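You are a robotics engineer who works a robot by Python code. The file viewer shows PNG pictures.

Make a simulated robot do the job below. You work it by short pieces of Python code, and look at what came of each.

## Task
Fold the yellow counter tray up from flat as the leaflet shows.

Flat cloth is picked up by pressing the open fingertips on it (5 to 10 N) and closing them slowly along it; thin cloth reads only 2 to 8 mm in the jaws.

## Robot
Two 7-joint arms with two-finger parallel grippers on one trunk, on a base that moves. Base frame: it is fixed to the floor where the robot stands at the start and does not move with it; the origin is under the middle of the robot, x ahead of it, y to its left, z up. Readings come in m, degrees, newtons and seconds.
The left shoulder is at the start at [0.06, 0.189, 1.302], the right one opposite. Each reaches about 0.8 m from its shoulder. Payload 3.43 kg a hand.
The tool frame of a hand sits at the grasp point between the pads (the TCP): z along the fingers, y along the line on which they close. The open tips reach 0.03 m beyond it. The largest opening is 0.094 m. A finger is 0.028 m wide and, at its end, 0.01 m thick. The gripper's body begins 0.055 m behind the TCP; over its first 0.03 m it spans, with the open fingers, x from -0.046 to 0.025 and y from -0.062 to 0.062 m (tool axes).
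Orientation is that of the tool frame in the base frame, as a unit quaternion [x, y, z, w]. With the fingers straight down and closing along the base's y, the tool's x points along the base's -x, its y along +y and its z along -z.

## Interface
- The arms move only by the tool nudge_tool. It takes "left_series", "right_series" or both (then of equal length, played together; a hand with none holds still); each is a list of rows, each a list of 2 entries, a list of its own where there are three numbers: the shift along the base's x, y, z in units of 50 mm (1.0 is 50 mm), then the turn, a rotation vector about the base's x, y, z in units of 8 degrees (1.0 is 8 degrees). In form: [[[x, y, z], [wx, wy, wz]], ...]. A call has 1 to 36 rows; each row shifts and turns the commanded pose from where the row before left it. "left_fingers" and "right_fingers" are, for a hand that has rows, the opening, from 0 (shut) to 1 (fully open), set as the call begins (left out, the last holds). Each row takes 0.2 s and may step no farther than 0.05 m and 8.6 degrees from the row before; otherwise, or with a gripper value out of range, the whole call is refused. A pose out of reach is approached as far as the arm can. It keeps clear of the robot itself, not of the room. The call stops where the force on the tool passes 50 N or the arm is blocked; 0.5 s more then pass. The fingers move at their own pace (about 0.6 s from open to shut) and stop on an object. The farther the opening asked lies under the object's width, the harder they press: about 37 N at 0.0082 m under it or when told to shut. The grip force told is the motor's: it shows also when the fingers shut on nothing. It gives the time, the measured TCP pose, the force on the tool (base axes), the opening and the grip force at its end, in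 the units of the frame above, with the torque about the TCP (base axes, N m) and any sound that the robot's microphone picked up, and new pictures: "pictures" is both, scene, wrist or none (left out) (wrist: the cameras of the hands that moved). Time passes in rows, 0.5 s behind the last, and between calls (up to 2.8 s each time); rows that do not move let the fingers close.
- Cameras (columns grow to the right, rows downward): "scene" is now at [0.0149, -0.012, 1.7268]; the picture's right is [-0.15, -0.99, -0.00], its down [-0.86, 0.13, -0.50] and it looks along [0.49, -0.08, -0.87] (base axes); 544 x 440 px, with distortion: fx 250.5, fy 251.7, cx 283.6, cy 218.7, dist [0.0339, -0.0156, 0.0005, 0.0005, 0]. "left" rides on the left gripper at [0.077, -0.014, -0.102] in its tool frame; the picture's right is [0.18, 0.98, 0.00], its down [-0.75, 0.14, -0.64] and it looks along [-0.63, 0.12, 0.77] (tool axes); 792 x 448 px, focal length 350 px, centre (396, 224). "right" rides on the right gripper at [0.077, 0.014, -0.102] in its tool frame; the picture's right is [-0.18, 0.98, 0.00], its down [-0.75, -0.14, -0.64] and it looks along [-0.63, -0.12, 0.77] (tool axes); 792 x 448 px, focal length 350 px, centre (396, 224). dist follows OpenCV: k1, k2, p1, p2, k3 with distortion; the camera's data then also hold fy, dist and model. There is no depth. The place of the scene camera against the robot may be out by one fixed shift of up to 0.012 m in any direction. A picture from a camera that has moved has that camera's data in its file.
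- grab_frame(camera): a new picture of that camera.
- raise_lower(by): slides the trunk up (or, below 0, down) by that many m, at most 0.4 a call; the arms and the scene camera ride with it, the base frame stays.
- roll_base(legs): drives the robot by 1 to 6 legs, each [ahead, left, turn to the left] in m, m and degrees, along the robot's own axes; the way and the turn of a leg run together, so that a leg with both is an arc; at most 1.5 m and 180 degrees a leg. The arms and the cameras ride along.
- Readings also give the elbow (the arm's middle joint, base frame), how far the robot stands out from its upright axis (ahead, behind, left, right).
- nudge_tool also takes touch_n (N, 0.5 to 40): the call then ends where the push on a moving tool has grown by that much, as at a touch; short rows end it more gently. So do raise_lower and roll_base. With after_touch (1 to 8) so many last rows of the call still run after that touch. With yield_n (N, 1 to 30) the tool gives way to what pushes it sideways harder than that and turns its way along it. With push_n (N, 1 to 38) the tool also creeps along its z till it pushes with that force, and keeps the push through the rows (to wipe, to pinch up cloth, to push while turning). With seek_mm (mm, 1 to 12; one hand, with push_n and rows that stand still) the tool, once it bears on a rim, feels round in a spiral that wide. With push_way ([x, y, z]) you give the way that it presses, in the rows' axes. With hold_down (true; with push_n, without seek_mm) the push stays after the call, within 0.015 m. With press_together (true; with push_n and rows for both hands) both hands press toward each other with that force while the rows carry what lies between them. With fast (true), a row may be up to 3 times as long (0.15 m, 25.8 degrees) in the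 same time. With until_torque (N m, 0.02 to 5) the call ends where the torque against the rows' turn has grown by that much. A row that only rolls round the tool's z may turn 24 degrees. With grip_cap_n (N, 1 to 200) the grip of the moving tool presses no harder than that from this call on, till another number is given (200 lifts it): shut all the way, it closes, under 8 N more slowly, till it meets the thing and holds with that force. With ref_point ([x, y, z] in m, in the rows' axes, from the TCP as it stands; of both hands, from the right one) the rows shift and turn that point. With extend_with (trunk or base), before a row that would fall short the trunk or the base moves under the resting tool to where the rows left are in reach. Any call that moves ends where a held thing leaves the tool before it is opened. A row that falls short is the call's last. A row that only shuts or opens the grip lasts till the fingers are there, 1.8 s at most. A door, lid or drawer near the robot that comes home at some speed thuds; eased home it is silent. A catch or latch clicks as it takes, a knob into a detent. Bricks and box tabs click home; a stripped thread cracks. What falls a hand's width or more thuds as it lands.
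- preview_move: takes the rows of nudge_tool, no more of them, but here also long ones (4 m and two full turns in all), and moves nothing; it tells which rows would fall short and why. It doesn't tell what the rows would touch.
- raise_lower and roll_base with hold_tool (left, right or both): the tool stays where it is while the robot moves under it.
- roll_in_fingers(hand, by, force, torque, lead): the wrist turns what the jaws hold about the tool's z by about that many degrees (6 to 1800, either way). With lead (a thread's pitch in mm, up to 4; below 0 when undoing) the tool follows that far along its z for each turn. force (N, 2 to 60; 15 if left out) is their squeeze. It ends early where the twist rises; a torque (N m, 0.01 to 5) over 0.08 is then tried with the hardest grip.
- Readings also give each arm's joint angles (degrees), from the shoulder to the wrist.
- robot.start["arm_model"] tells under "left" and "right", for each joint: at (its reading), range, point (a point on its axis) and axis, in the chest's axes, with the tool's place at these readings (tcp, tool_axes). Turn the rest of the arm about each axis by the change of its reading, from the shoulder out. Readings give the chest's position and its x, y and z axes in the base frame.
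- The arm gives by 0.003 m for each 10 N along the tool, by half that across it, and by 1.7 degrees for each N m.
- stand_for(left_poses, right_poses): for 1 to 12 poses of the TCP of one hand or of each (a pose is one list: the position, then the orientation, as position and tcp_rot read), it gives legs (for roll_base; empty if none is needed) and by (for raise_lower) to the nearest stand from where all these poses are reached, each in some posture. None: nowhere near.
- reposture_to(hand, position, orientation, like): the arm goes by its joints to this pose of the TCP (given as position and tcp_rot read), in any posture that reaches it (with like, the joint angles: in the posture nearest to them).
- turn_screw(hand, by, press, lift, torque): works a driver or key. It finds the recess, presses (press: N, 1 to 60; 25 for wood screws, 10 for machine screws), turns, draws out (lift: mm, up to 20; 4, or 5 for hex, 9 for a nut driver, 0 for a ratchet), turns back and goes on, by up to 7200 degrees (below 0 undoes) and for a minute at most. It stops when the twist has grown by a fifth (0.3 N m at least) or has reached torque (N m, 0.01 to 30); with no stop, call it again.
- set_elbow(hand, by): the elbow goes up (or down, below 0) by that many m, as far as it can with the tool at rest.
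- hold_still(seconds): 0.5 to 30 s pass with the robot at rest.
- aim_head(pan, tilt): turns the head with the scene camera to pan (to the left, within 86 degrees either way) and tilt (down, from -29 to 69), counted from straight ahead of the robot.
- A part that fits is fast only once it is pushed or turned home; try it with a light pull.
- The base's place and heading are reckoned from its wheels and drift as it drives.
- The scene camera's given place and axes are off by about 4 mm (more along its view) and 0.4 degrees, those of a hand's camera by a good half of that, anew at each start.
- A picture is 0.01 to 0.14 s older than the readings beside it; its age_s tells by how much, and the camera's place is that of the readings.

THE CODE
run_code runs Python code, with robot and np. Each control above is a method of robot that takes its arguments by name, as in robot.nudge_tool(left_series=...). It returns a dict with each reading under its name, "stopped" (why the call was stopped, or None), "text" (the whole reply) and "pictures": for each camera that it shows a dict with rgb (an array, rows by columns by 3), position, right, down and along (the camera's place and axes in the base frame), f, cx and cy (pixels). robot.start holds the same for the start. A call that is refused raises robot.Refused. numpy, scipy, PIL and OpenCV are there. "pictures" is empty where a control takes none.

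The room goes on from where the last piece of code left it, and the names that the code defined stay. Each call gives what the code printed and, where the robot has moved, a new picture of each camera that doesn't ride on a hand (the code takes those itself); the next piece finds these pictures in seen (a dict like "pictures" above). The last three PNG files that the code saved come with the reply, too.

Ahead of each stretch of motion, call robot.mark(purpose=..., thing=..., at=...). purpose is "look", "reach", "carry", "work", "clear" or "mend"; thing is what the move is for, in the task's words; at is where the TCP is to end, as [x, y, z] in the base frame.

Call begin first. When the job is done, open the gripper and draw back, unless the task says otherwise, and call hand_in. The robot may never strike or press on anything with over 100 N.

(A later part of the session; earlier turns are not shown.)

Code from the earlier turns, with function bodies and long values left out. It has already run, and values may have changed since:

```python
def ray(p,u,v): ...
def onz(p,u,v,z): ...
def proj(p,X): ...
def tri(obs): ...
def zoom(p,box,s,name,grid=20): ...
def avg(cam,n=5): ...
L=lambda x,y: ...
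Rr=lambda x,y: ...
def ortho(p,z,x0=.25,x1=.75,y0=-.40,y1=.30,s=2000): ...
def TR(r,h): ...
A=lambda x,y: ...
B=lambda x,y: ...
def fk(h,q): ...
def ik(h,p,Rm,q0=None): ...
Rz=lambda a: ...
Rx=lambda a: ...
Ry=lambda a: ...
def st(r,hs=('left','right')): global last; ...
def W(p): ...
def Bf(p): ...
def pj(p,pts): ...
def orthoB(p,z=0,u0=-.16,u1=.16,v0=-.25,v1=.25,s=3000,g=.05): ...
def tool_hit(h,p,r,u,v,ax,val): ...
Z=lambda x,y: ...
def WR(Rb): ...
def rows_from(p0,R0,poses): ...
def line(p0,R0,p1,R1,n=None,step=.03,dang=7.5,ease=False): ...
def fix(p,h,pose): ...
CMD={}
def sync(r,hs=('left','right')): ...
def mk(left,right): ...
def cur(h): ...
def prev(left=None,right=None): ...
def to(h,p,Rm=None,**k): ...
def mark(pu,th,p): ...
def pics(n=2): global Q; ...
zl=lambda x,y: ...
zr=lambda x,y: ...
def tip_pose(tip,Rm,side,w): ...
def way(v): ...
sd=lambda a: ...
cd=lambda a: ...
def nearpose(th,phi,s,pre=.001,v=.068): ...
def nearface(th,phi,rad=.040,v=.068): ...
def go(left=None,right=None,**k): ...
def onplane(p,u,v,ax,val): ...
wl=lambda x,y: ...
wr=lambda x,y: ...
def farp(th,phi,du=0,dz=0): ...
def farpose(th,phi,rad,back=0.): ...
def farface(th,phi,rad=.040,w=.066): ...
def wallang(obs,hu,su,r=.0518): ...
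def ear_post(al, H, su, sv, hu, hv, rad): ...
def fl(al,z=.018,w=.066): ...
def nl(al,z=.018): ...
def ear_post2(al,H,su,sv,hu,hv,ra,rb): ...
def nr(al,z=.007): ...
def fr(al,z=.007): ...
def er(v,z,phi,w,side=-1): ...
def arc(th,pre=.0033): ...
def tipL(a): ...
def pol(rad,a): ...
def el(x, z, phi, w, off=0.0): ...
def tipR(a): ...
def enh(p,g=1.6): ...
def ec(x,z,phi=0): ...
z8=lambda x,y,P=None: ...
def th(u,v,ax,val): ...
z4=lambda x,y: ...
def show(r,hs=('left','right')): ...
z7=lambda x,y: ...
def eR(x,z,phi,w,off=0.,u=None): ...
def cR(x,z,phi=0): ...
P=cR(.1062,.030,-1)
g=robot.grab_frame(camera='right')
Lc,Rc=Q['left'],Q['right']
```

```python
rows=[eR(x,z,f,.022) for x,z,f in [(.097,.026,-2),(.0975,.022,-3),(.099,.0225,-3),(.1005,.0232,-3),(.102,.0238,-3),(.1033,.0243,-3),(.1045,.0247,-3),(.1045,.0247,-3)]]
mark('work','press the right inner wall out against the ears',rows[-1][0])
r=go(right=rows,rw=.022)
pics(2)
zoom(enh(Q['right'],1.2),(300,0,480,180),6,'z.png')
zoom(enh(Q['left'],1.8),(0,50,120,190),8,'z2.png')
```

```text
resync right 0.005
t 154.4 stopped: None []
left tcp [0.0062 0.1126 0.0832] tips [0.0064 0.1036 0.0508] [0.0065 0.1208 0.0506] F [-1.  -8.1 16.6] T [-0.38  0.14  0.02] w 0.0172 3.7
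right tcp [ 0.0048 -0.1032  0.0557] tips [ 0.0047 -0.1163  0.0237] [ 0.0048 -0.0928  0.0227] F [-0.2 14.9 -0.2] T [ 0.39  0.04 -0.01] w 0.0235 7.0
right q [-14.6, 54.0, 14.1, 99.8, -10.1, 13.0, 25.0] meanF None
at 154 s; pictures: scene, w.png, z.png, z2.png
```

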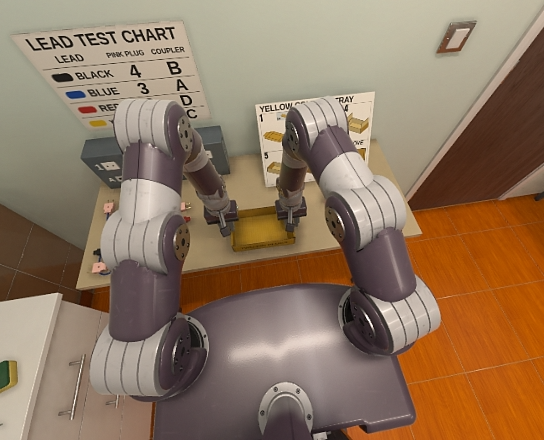

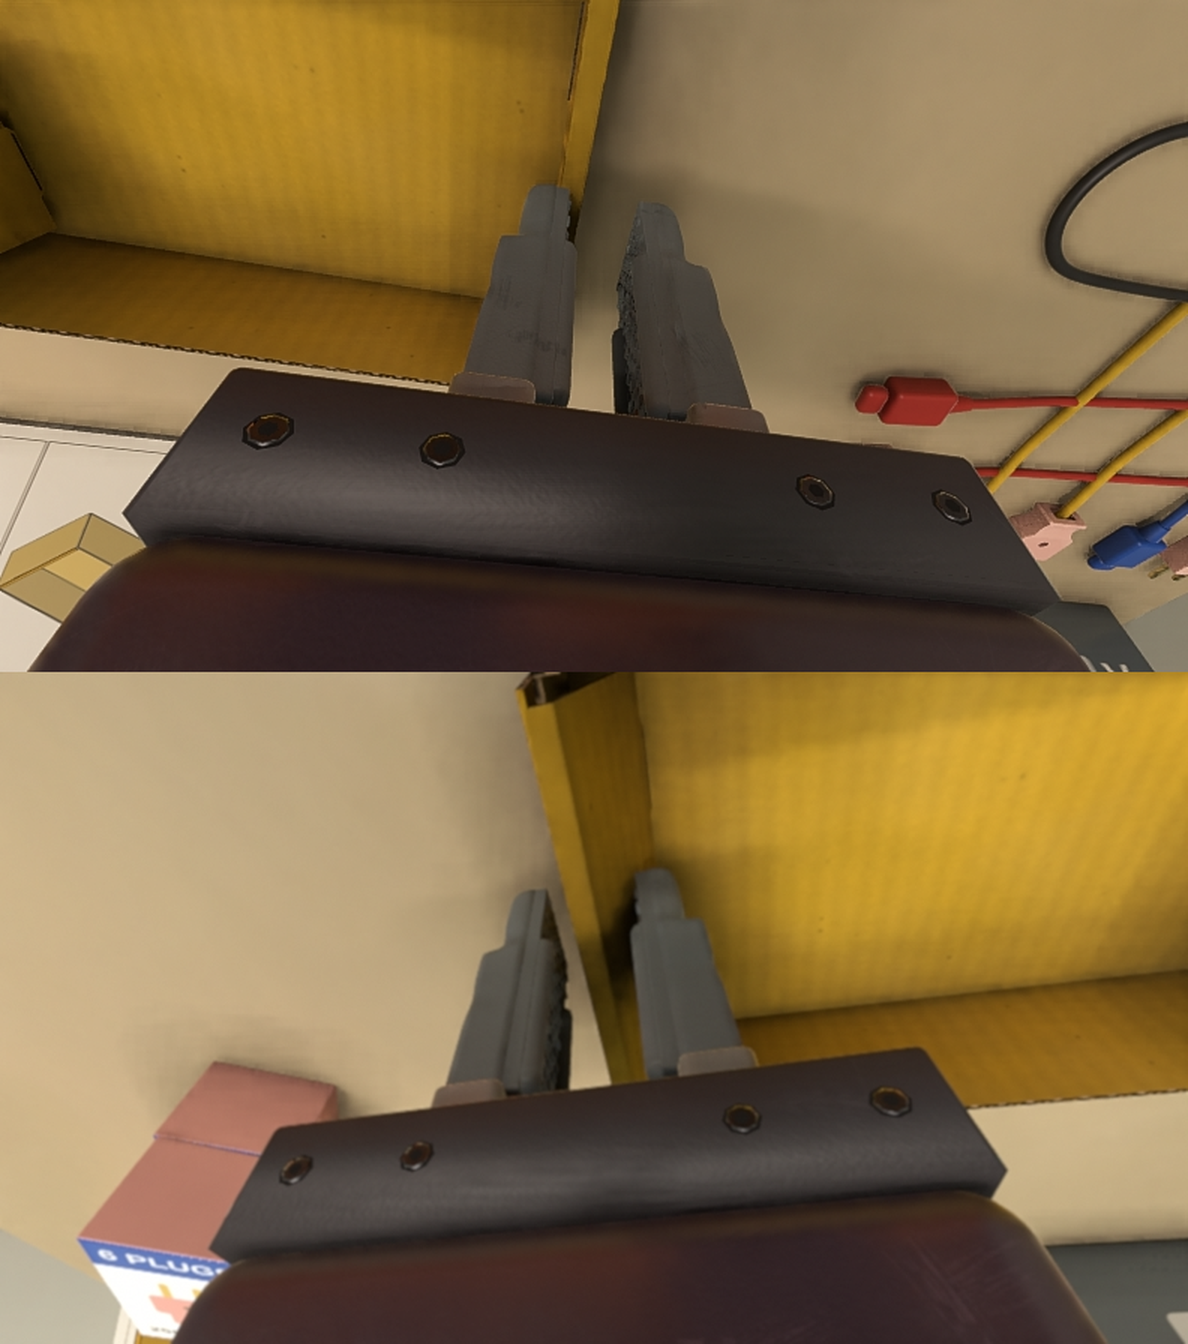

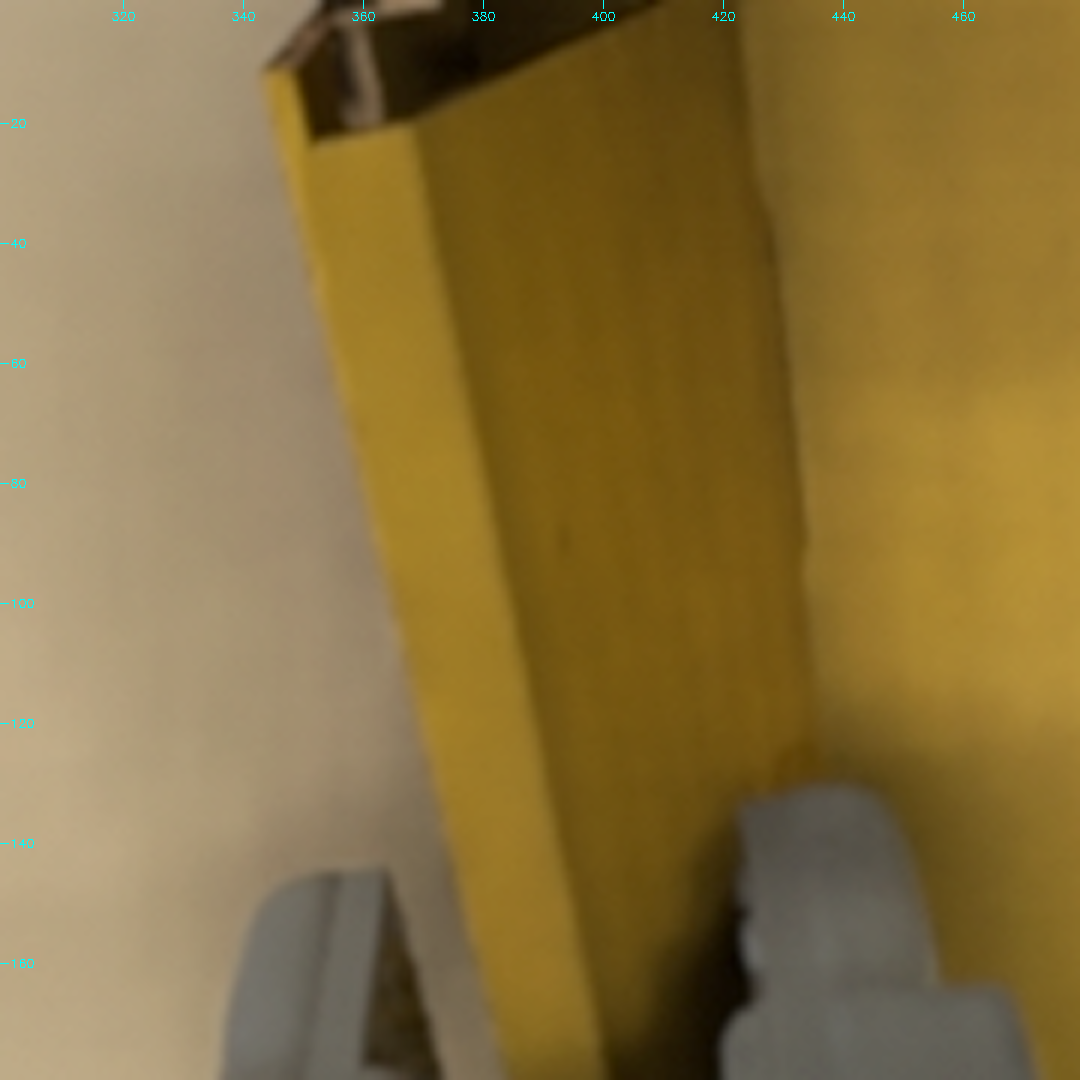

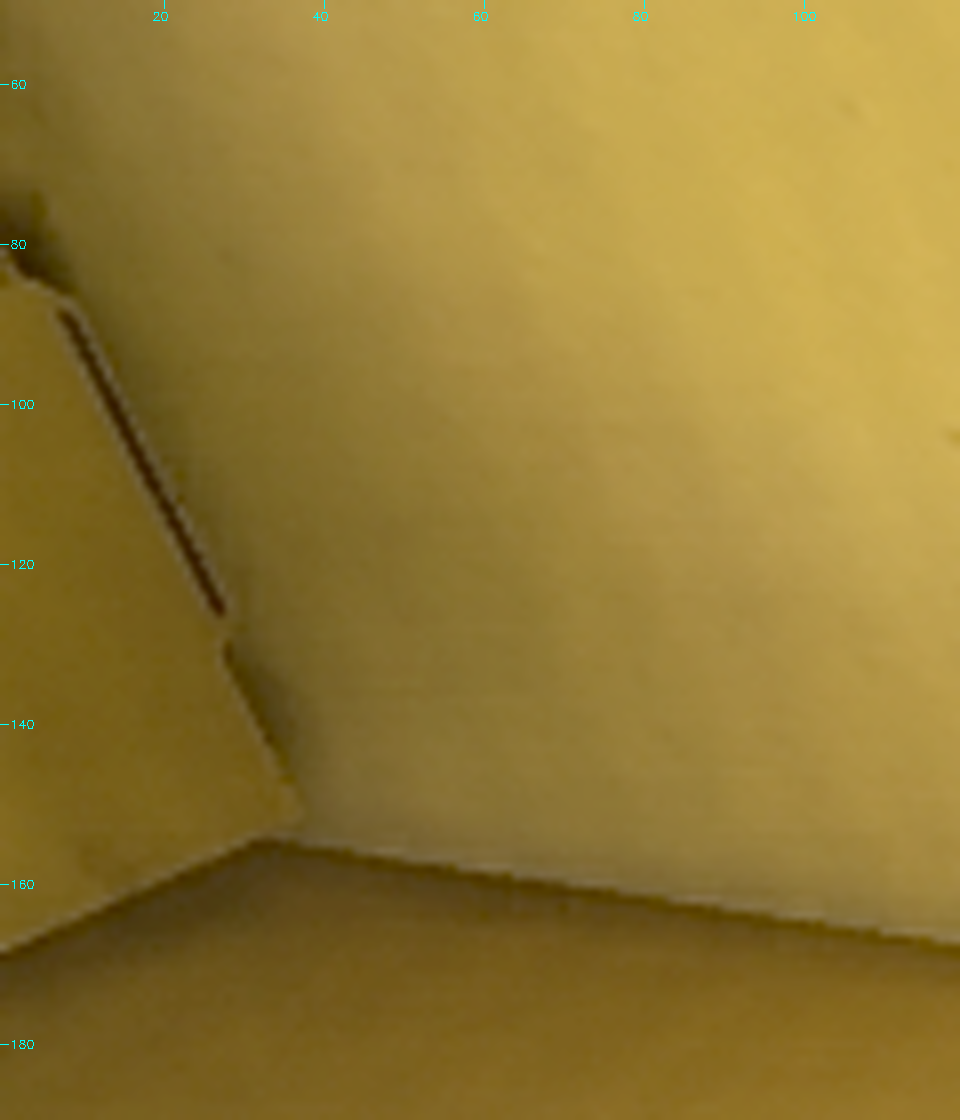

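```python
CMD['right']=(W(rows[-1][0]),WR(rows[-1][1]))
rows=[cR(.1105,.0255,-6),cR(.1080,.0255,-9)]
mark('work','press the right inner wall out against the ears',cR(.1075,.027,-3)[0])
r=go(right=rows)
rows=[cR(.1072,.0255,-9),cR(.1072,.0255,-9)]+[cR(.1072+.0003*t,.0255+.0015*t,-9+6*t) for t in (.2,.4,.6,.8,1,1)]
r=go(right=rows,rw=0,grip_cap_n=30)
pics(2)
zoom(enh(Q['right'],1.2),(300,0,480,180),6,'z.png')
zoom(enh(Q['left'],1.8),(0,50,120,190),8,'z2.png')
```

```text
t 155.2 stopped: None []
left tcp [0.0065 0.112  0.0831] tips [0.0067 0.1035 0.0506] [0.0068 0.1202 0.0506] F [-0.9 -4.  16.9] T [-0.28  0.15 -0.03] w 0.0167 1.9
right tcp [ 0.0039 -0.0974  0.0563] tips [ 0.0038 -0.1131  0.0258] [ 0.0039 -0.0918  0.0225] F [-0.9  0.1  0.6] T [ 0.01  0.   -0.02] w 0.0215 0.5
right q [-18.8, 53.9, 16.2, 95.8, -26.1, 19.0, 44.6] meanF None
t 158.1 stopped: None []
left tcp [0.0057 0.1135 0.0839] tips [0.0059 0.1054 0.0514] [0.006  0.1214 0.0514] F [-1.6  1.2 16.1] T [-0.16  0.11  0.04] w 0.016 0.1
right tcp [ 0.0043 -0.0989  0.0584] tips [ 0.0039 -0.1038  0.0261] [ 0.004  -0.0972  0.0258] F [-1.7 -0.7  0.4] T [ 0.17 -0.01  0.07] w 0.0066 27.5
right q [-15.5, 53.8, 14.1, 99.2, -10.4, 14.3, 26.3] meanF None
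at 158 s; pictures: scene, w.png, z.png, z2.png
```

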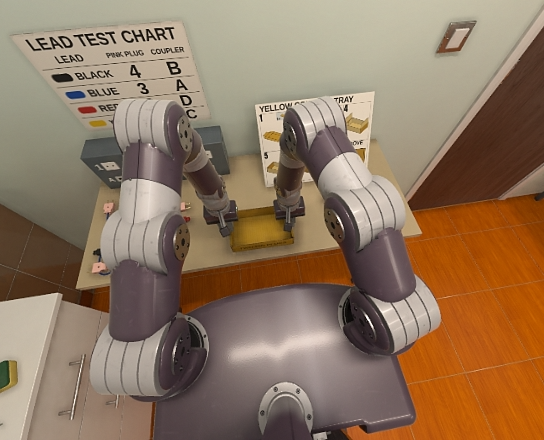

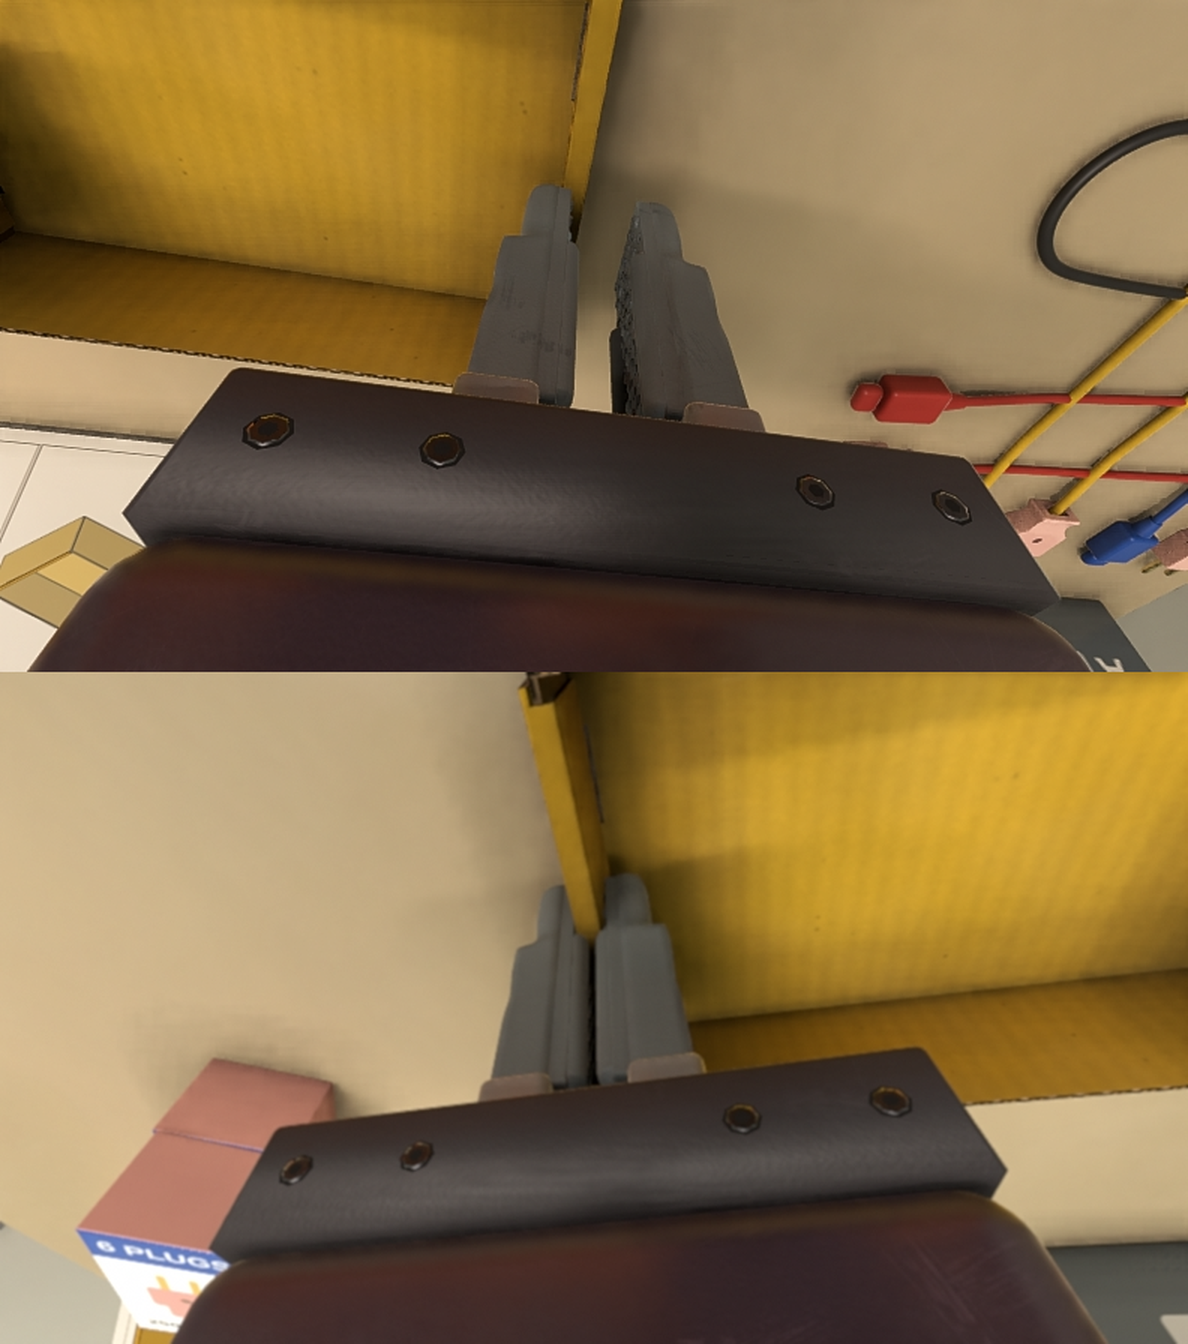

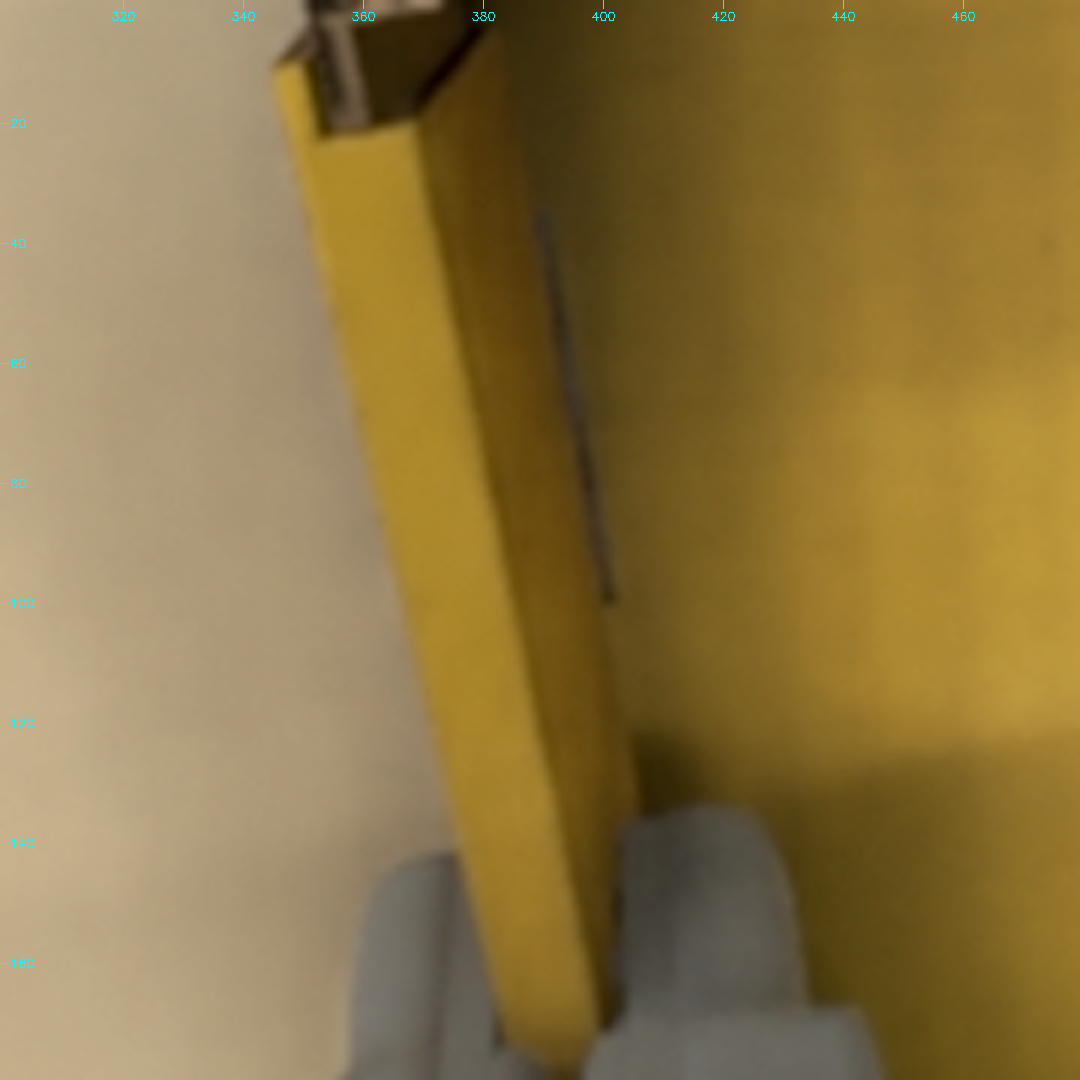

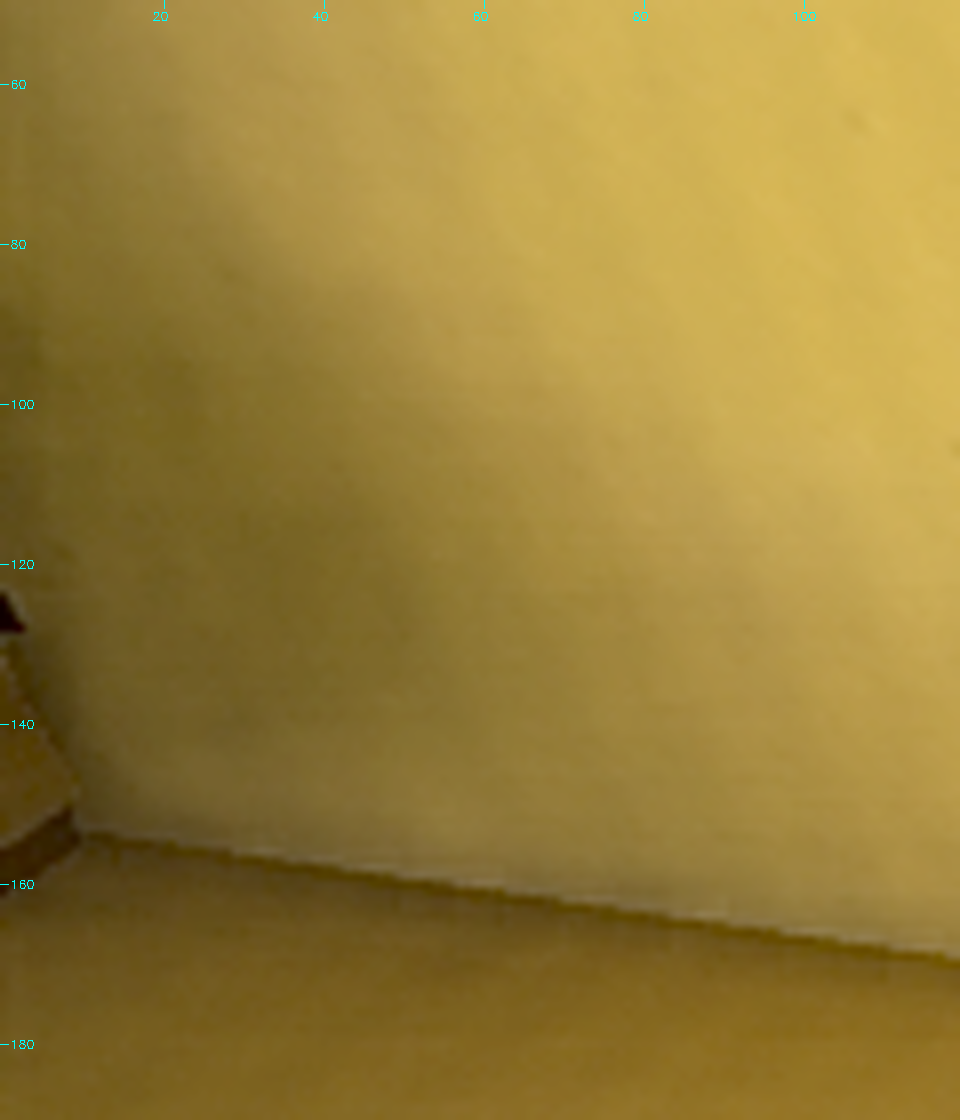

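```python
rows=[cR(x,z,f) for x,z,f in [(.1073,.0255,-2.5),(.107,.024,-2),(.1068,.0225,-1.5),(.1068,.021,-1.5),(.1068,.0195,-1.5),(.1068,.018,-1.5),(.1068,.0165,-1.5),(.1068,.016,-1.5),(.1068,.016,-1.5)]]
mark('work','press the top of the right inner wall down',cR(.1068,.025,-1.5)[0])
r=go(right=rows,grip_cap_n=12)
CMD['right']=(W(rows[-1][0]),WR(rows[-1][1]))
pics(2)
zoom(enh(Q['right'],1.2),(300,0,480,200),6,'z.png')
zoom(enh(Q['left'],1.8),(0,100,70,180),12,'z2.png')
```

```text
resync right 0.0095
t 159.9 stopped: None []
left tcp [0.0056 0.1134 0.084 ] tips [0.0059 0.1054 0.0515] [0.006  0.1214 0.0515] F [ 2.3 -0.3 15.8] T [-0.14  0.01  0.03] w 0.016 0.1
right tcp [ 0.0043 -0.0992  0.0579] tips [ 0.0041 -0.1033  0.0255] [ 0.0041 -0.097   0.0253] F [-4.1 -2.7 25.8] T [-0.1   0.12  0.01] w 0.0064 26.8
right q [-14.8, 54.2, 13.8, 99.2, -6.7, 13.7, 22.1] meanF None
at 160 s; pictures: scene, w.png, z.png, z2.png
```

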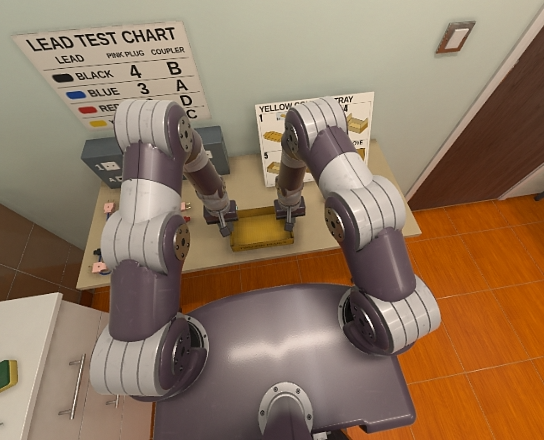

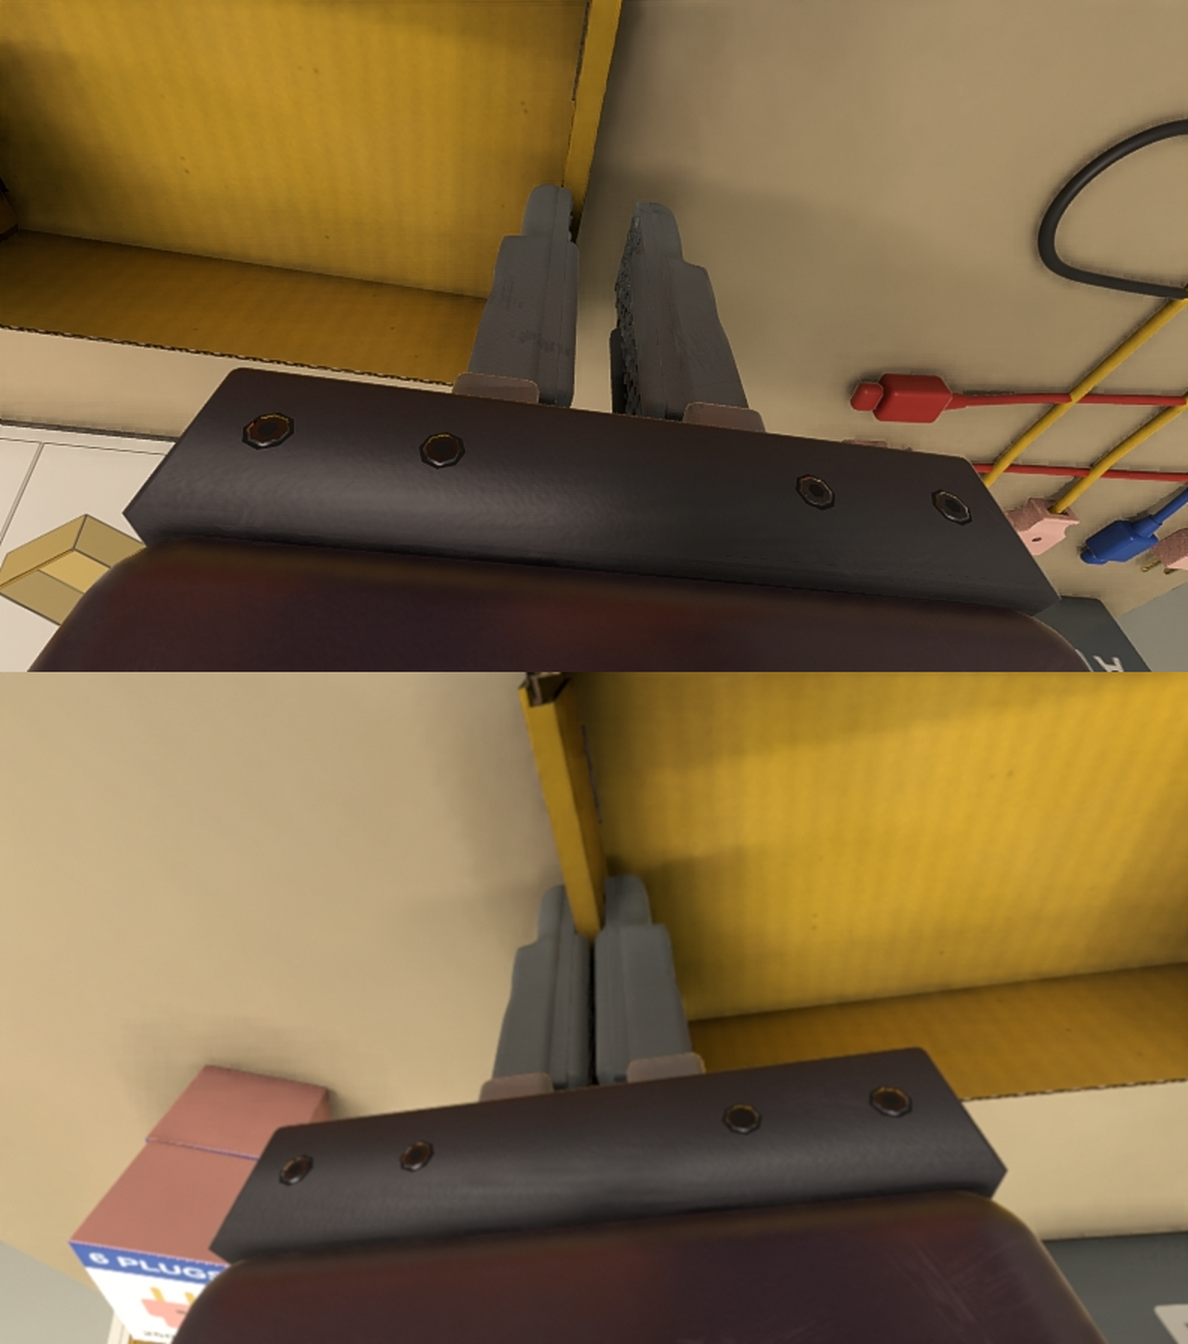

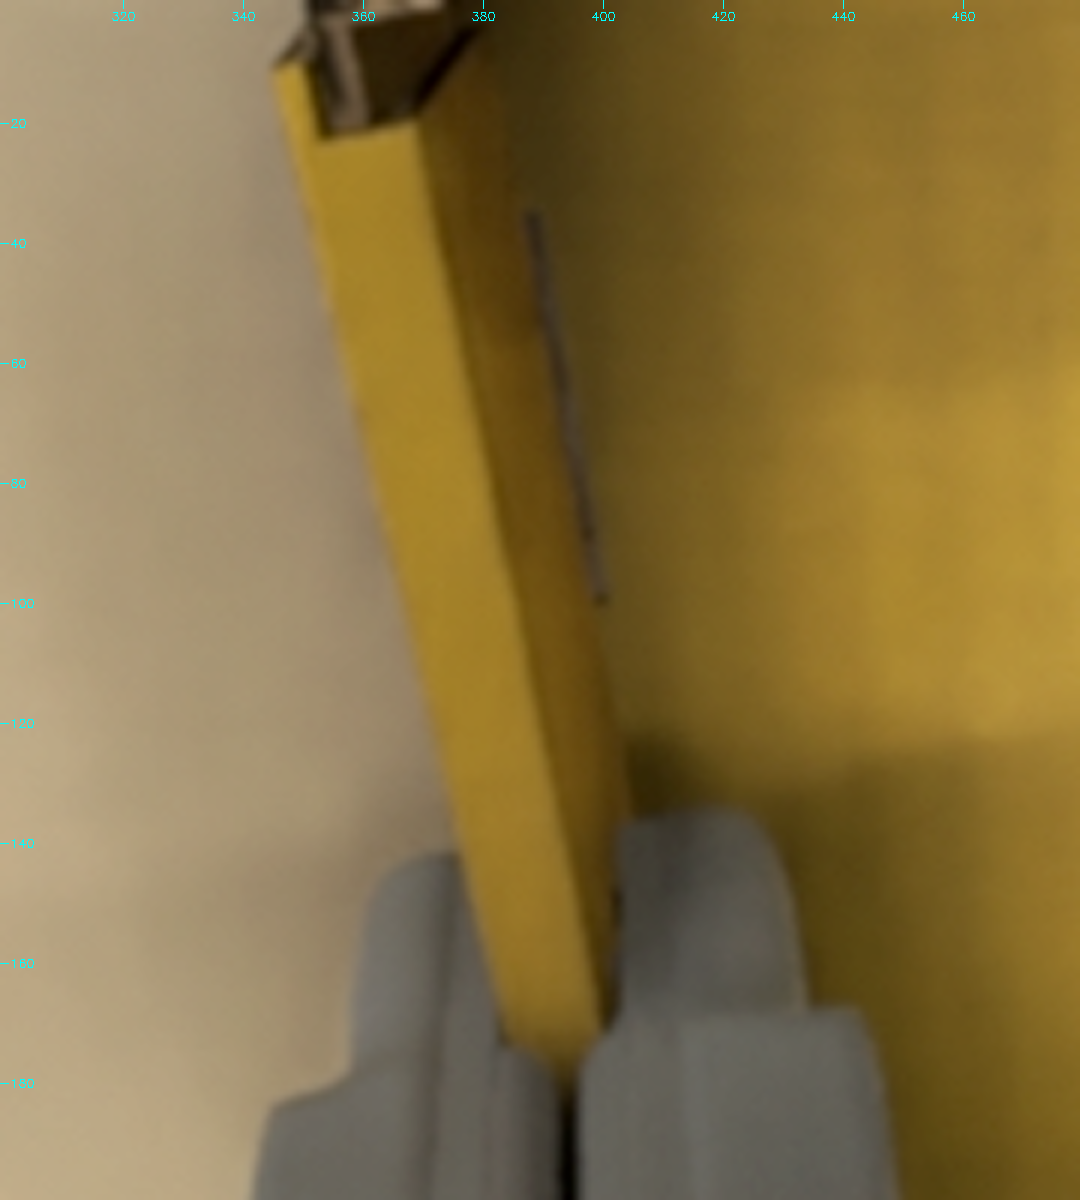

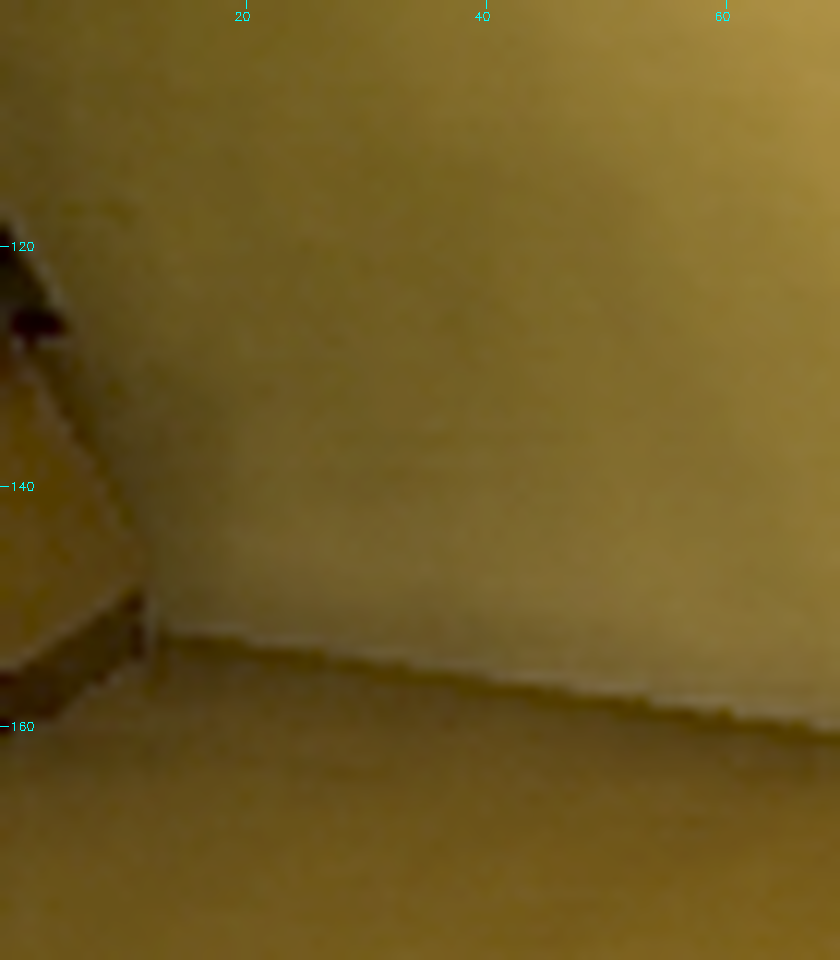

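```python
rows=[cR(.1072,.0155,-2.2),cR(.1076,.015,-3),cR(.1076,.015,-3),cR(.1076,.015,-3)]
r=go(right=rows,rw=0,grip_cap_n=9)
CMD['right']=(W(rows[-1][0]),WR(rows[-1][1]))
pics(2)
zoom(enh(Q['right'],1.2),(300,0,480,200),6,'z.png')
zoom(enh(Q['left'],1.8),(0,100,70,180),12,'z2.png')
```

```text
resync right 0.0091
t 160.8 stopped: None []
left tcp [0.0056 0.1134 0.084 ] tips [0.006  0.1054 0.0515] [0.0061 0.1214 0.0515] F [ 2.8  0.3 14.7] T [-0.14  0.03  0.07] w 0.016 0.6
right tcp [ 0.0049 -0.1005  0.0565] tips [ 0.0047 -0.1053  0.0242] [ 0.0048 -0.0989  0.0239] F [-4.5 -2.3 31.4] T [0.14 0.07 0.03] w 0.0064 27.0
right q [-15.3, 54.2, 14.1, 98.8, -10.3, 14.2, 26.0] meanF [-3.6  -2.84 31.07]
at 161 s; pictures: scene, w.png, z.png, z2.png
```

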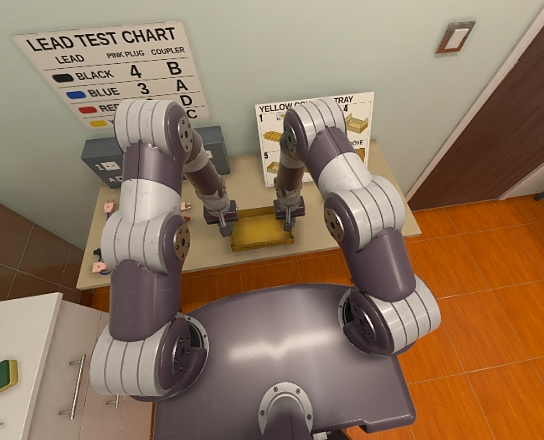

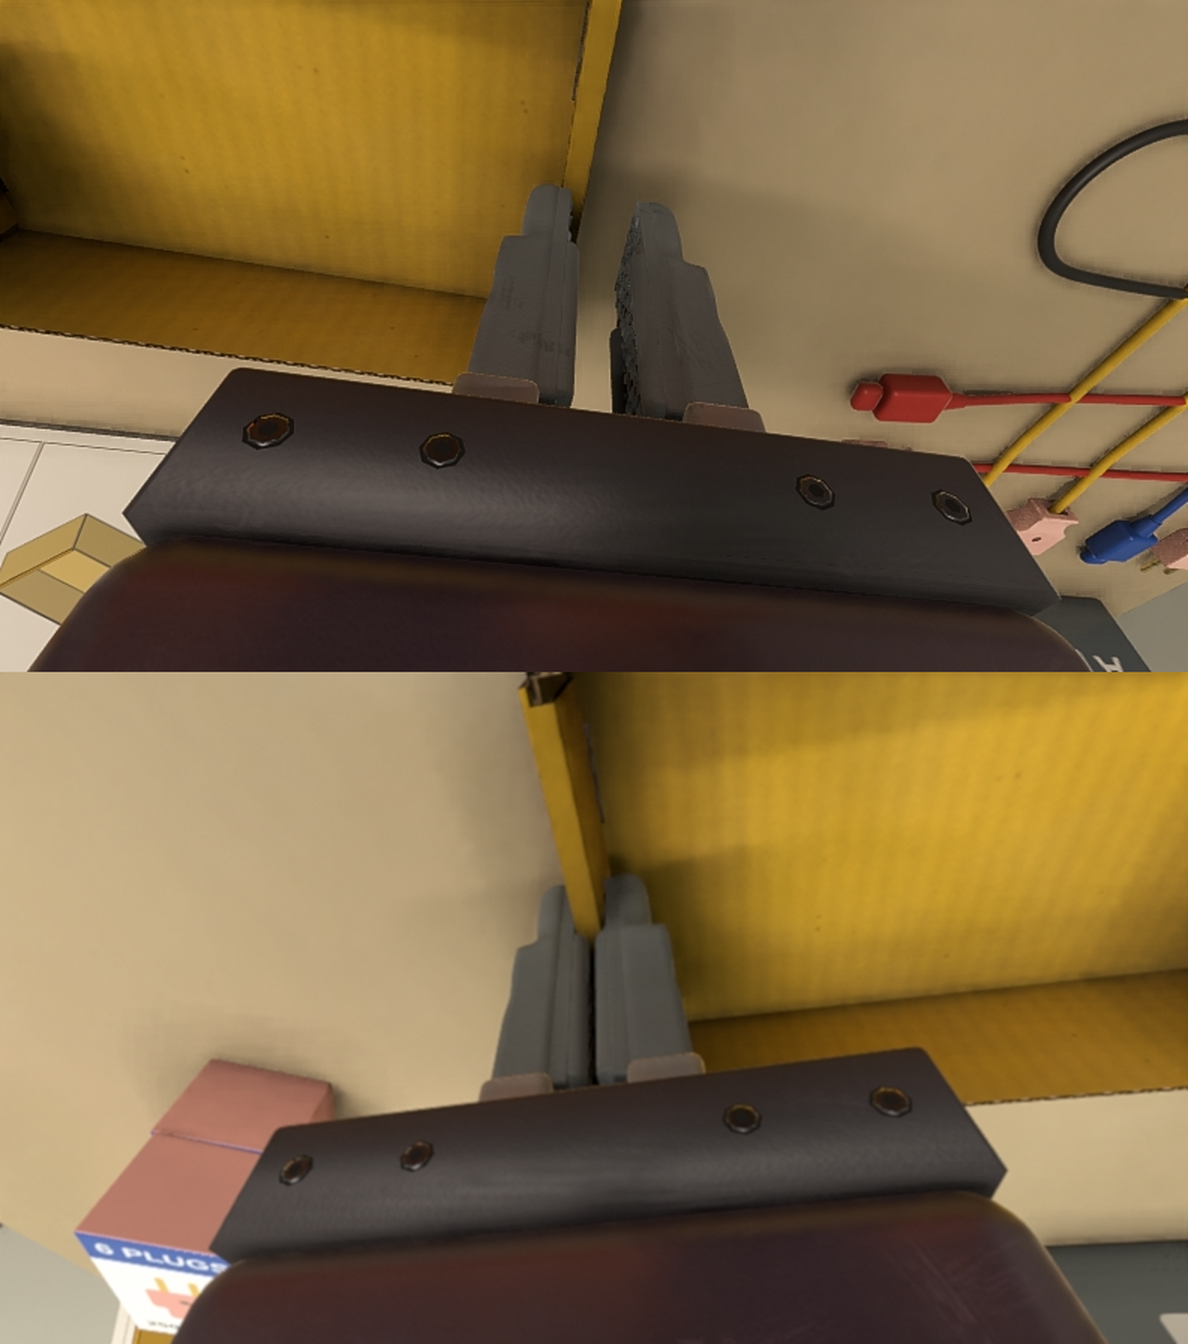

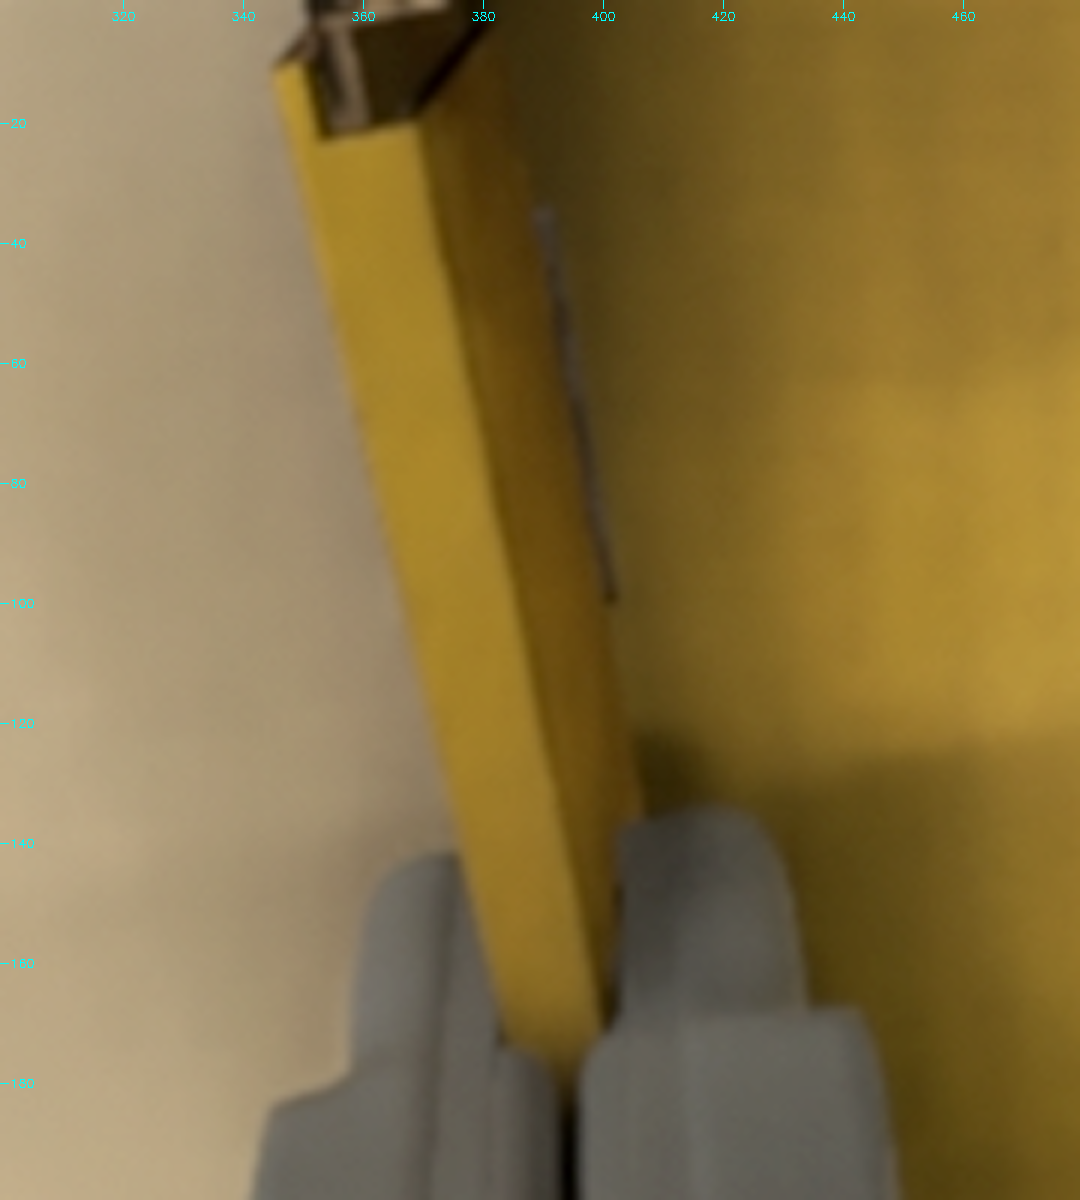

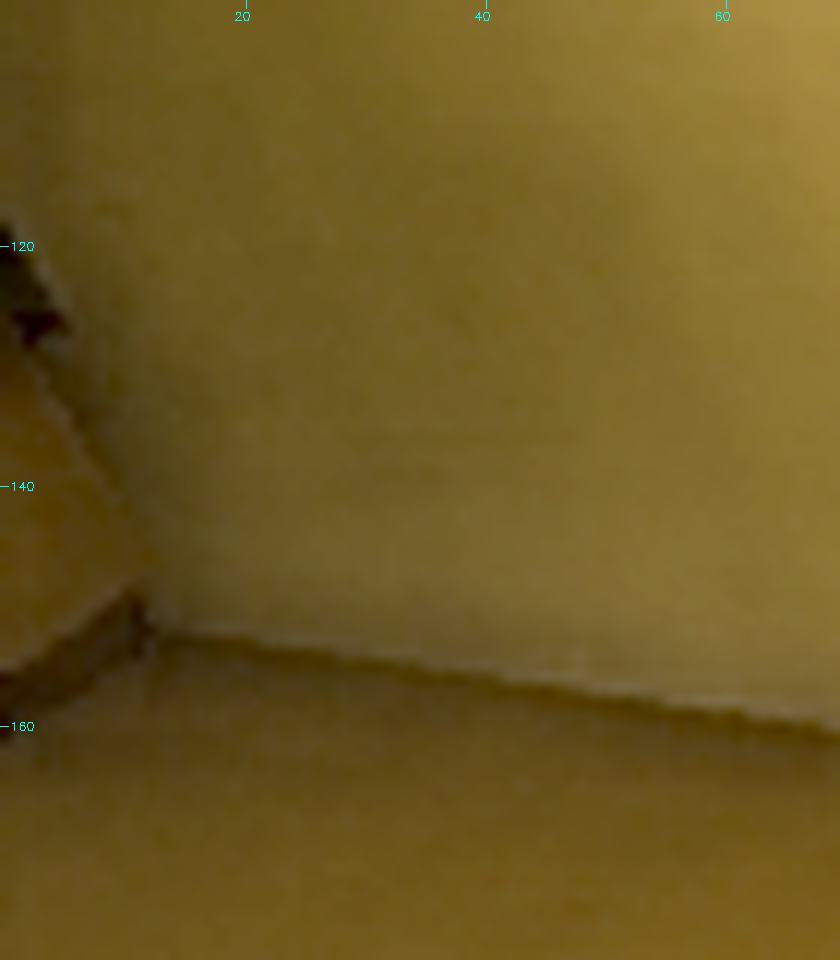

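```python
rows=[cR(.108,.016,-3),cR(.1084,.016,-3),cR(.1084,.016,-3),cR(.1084,.016,-3)]
r=go(right=rows,rw=.0062)
CMD['right']=(W(rows[-1][0]),WR(rows[-1][1]))
pics(2)
zoom(enh(Q['right'],1.2),(300,0,480,200),6,'z.png')
zoom(enh(Q['left'],1.8),(0,100,70,180),12,'z2.png')
```

```text
resync right 0.008
t 161.7 stopped: None []
left tcp [0.0055 0.1136 0.084 ] tips [0.0059 0.1056 0.0515] [0.0059 0.1216 0.0515] F [ 3.7 -1.6 13.9] T [-0.13  0.05  0.05] w 0.016 0.2
right tcp [ 0.0049 -0.1005  0.0565] tips [ 0.0047 -0.1052  0.0242] [ 0.0048 -0.0988  0.0239] F [-4.  -0.3 27.4] T [0.17 0.09 0.03] w 0.0064 26.7
right q [-15.3, 54.1, 14.1, 98.8, -10.3, 14.2, 26.0] meanF [-3.56 -0.63 28.15]
at 162 s; pictures: scene, w.png, z.png, z2.png
```

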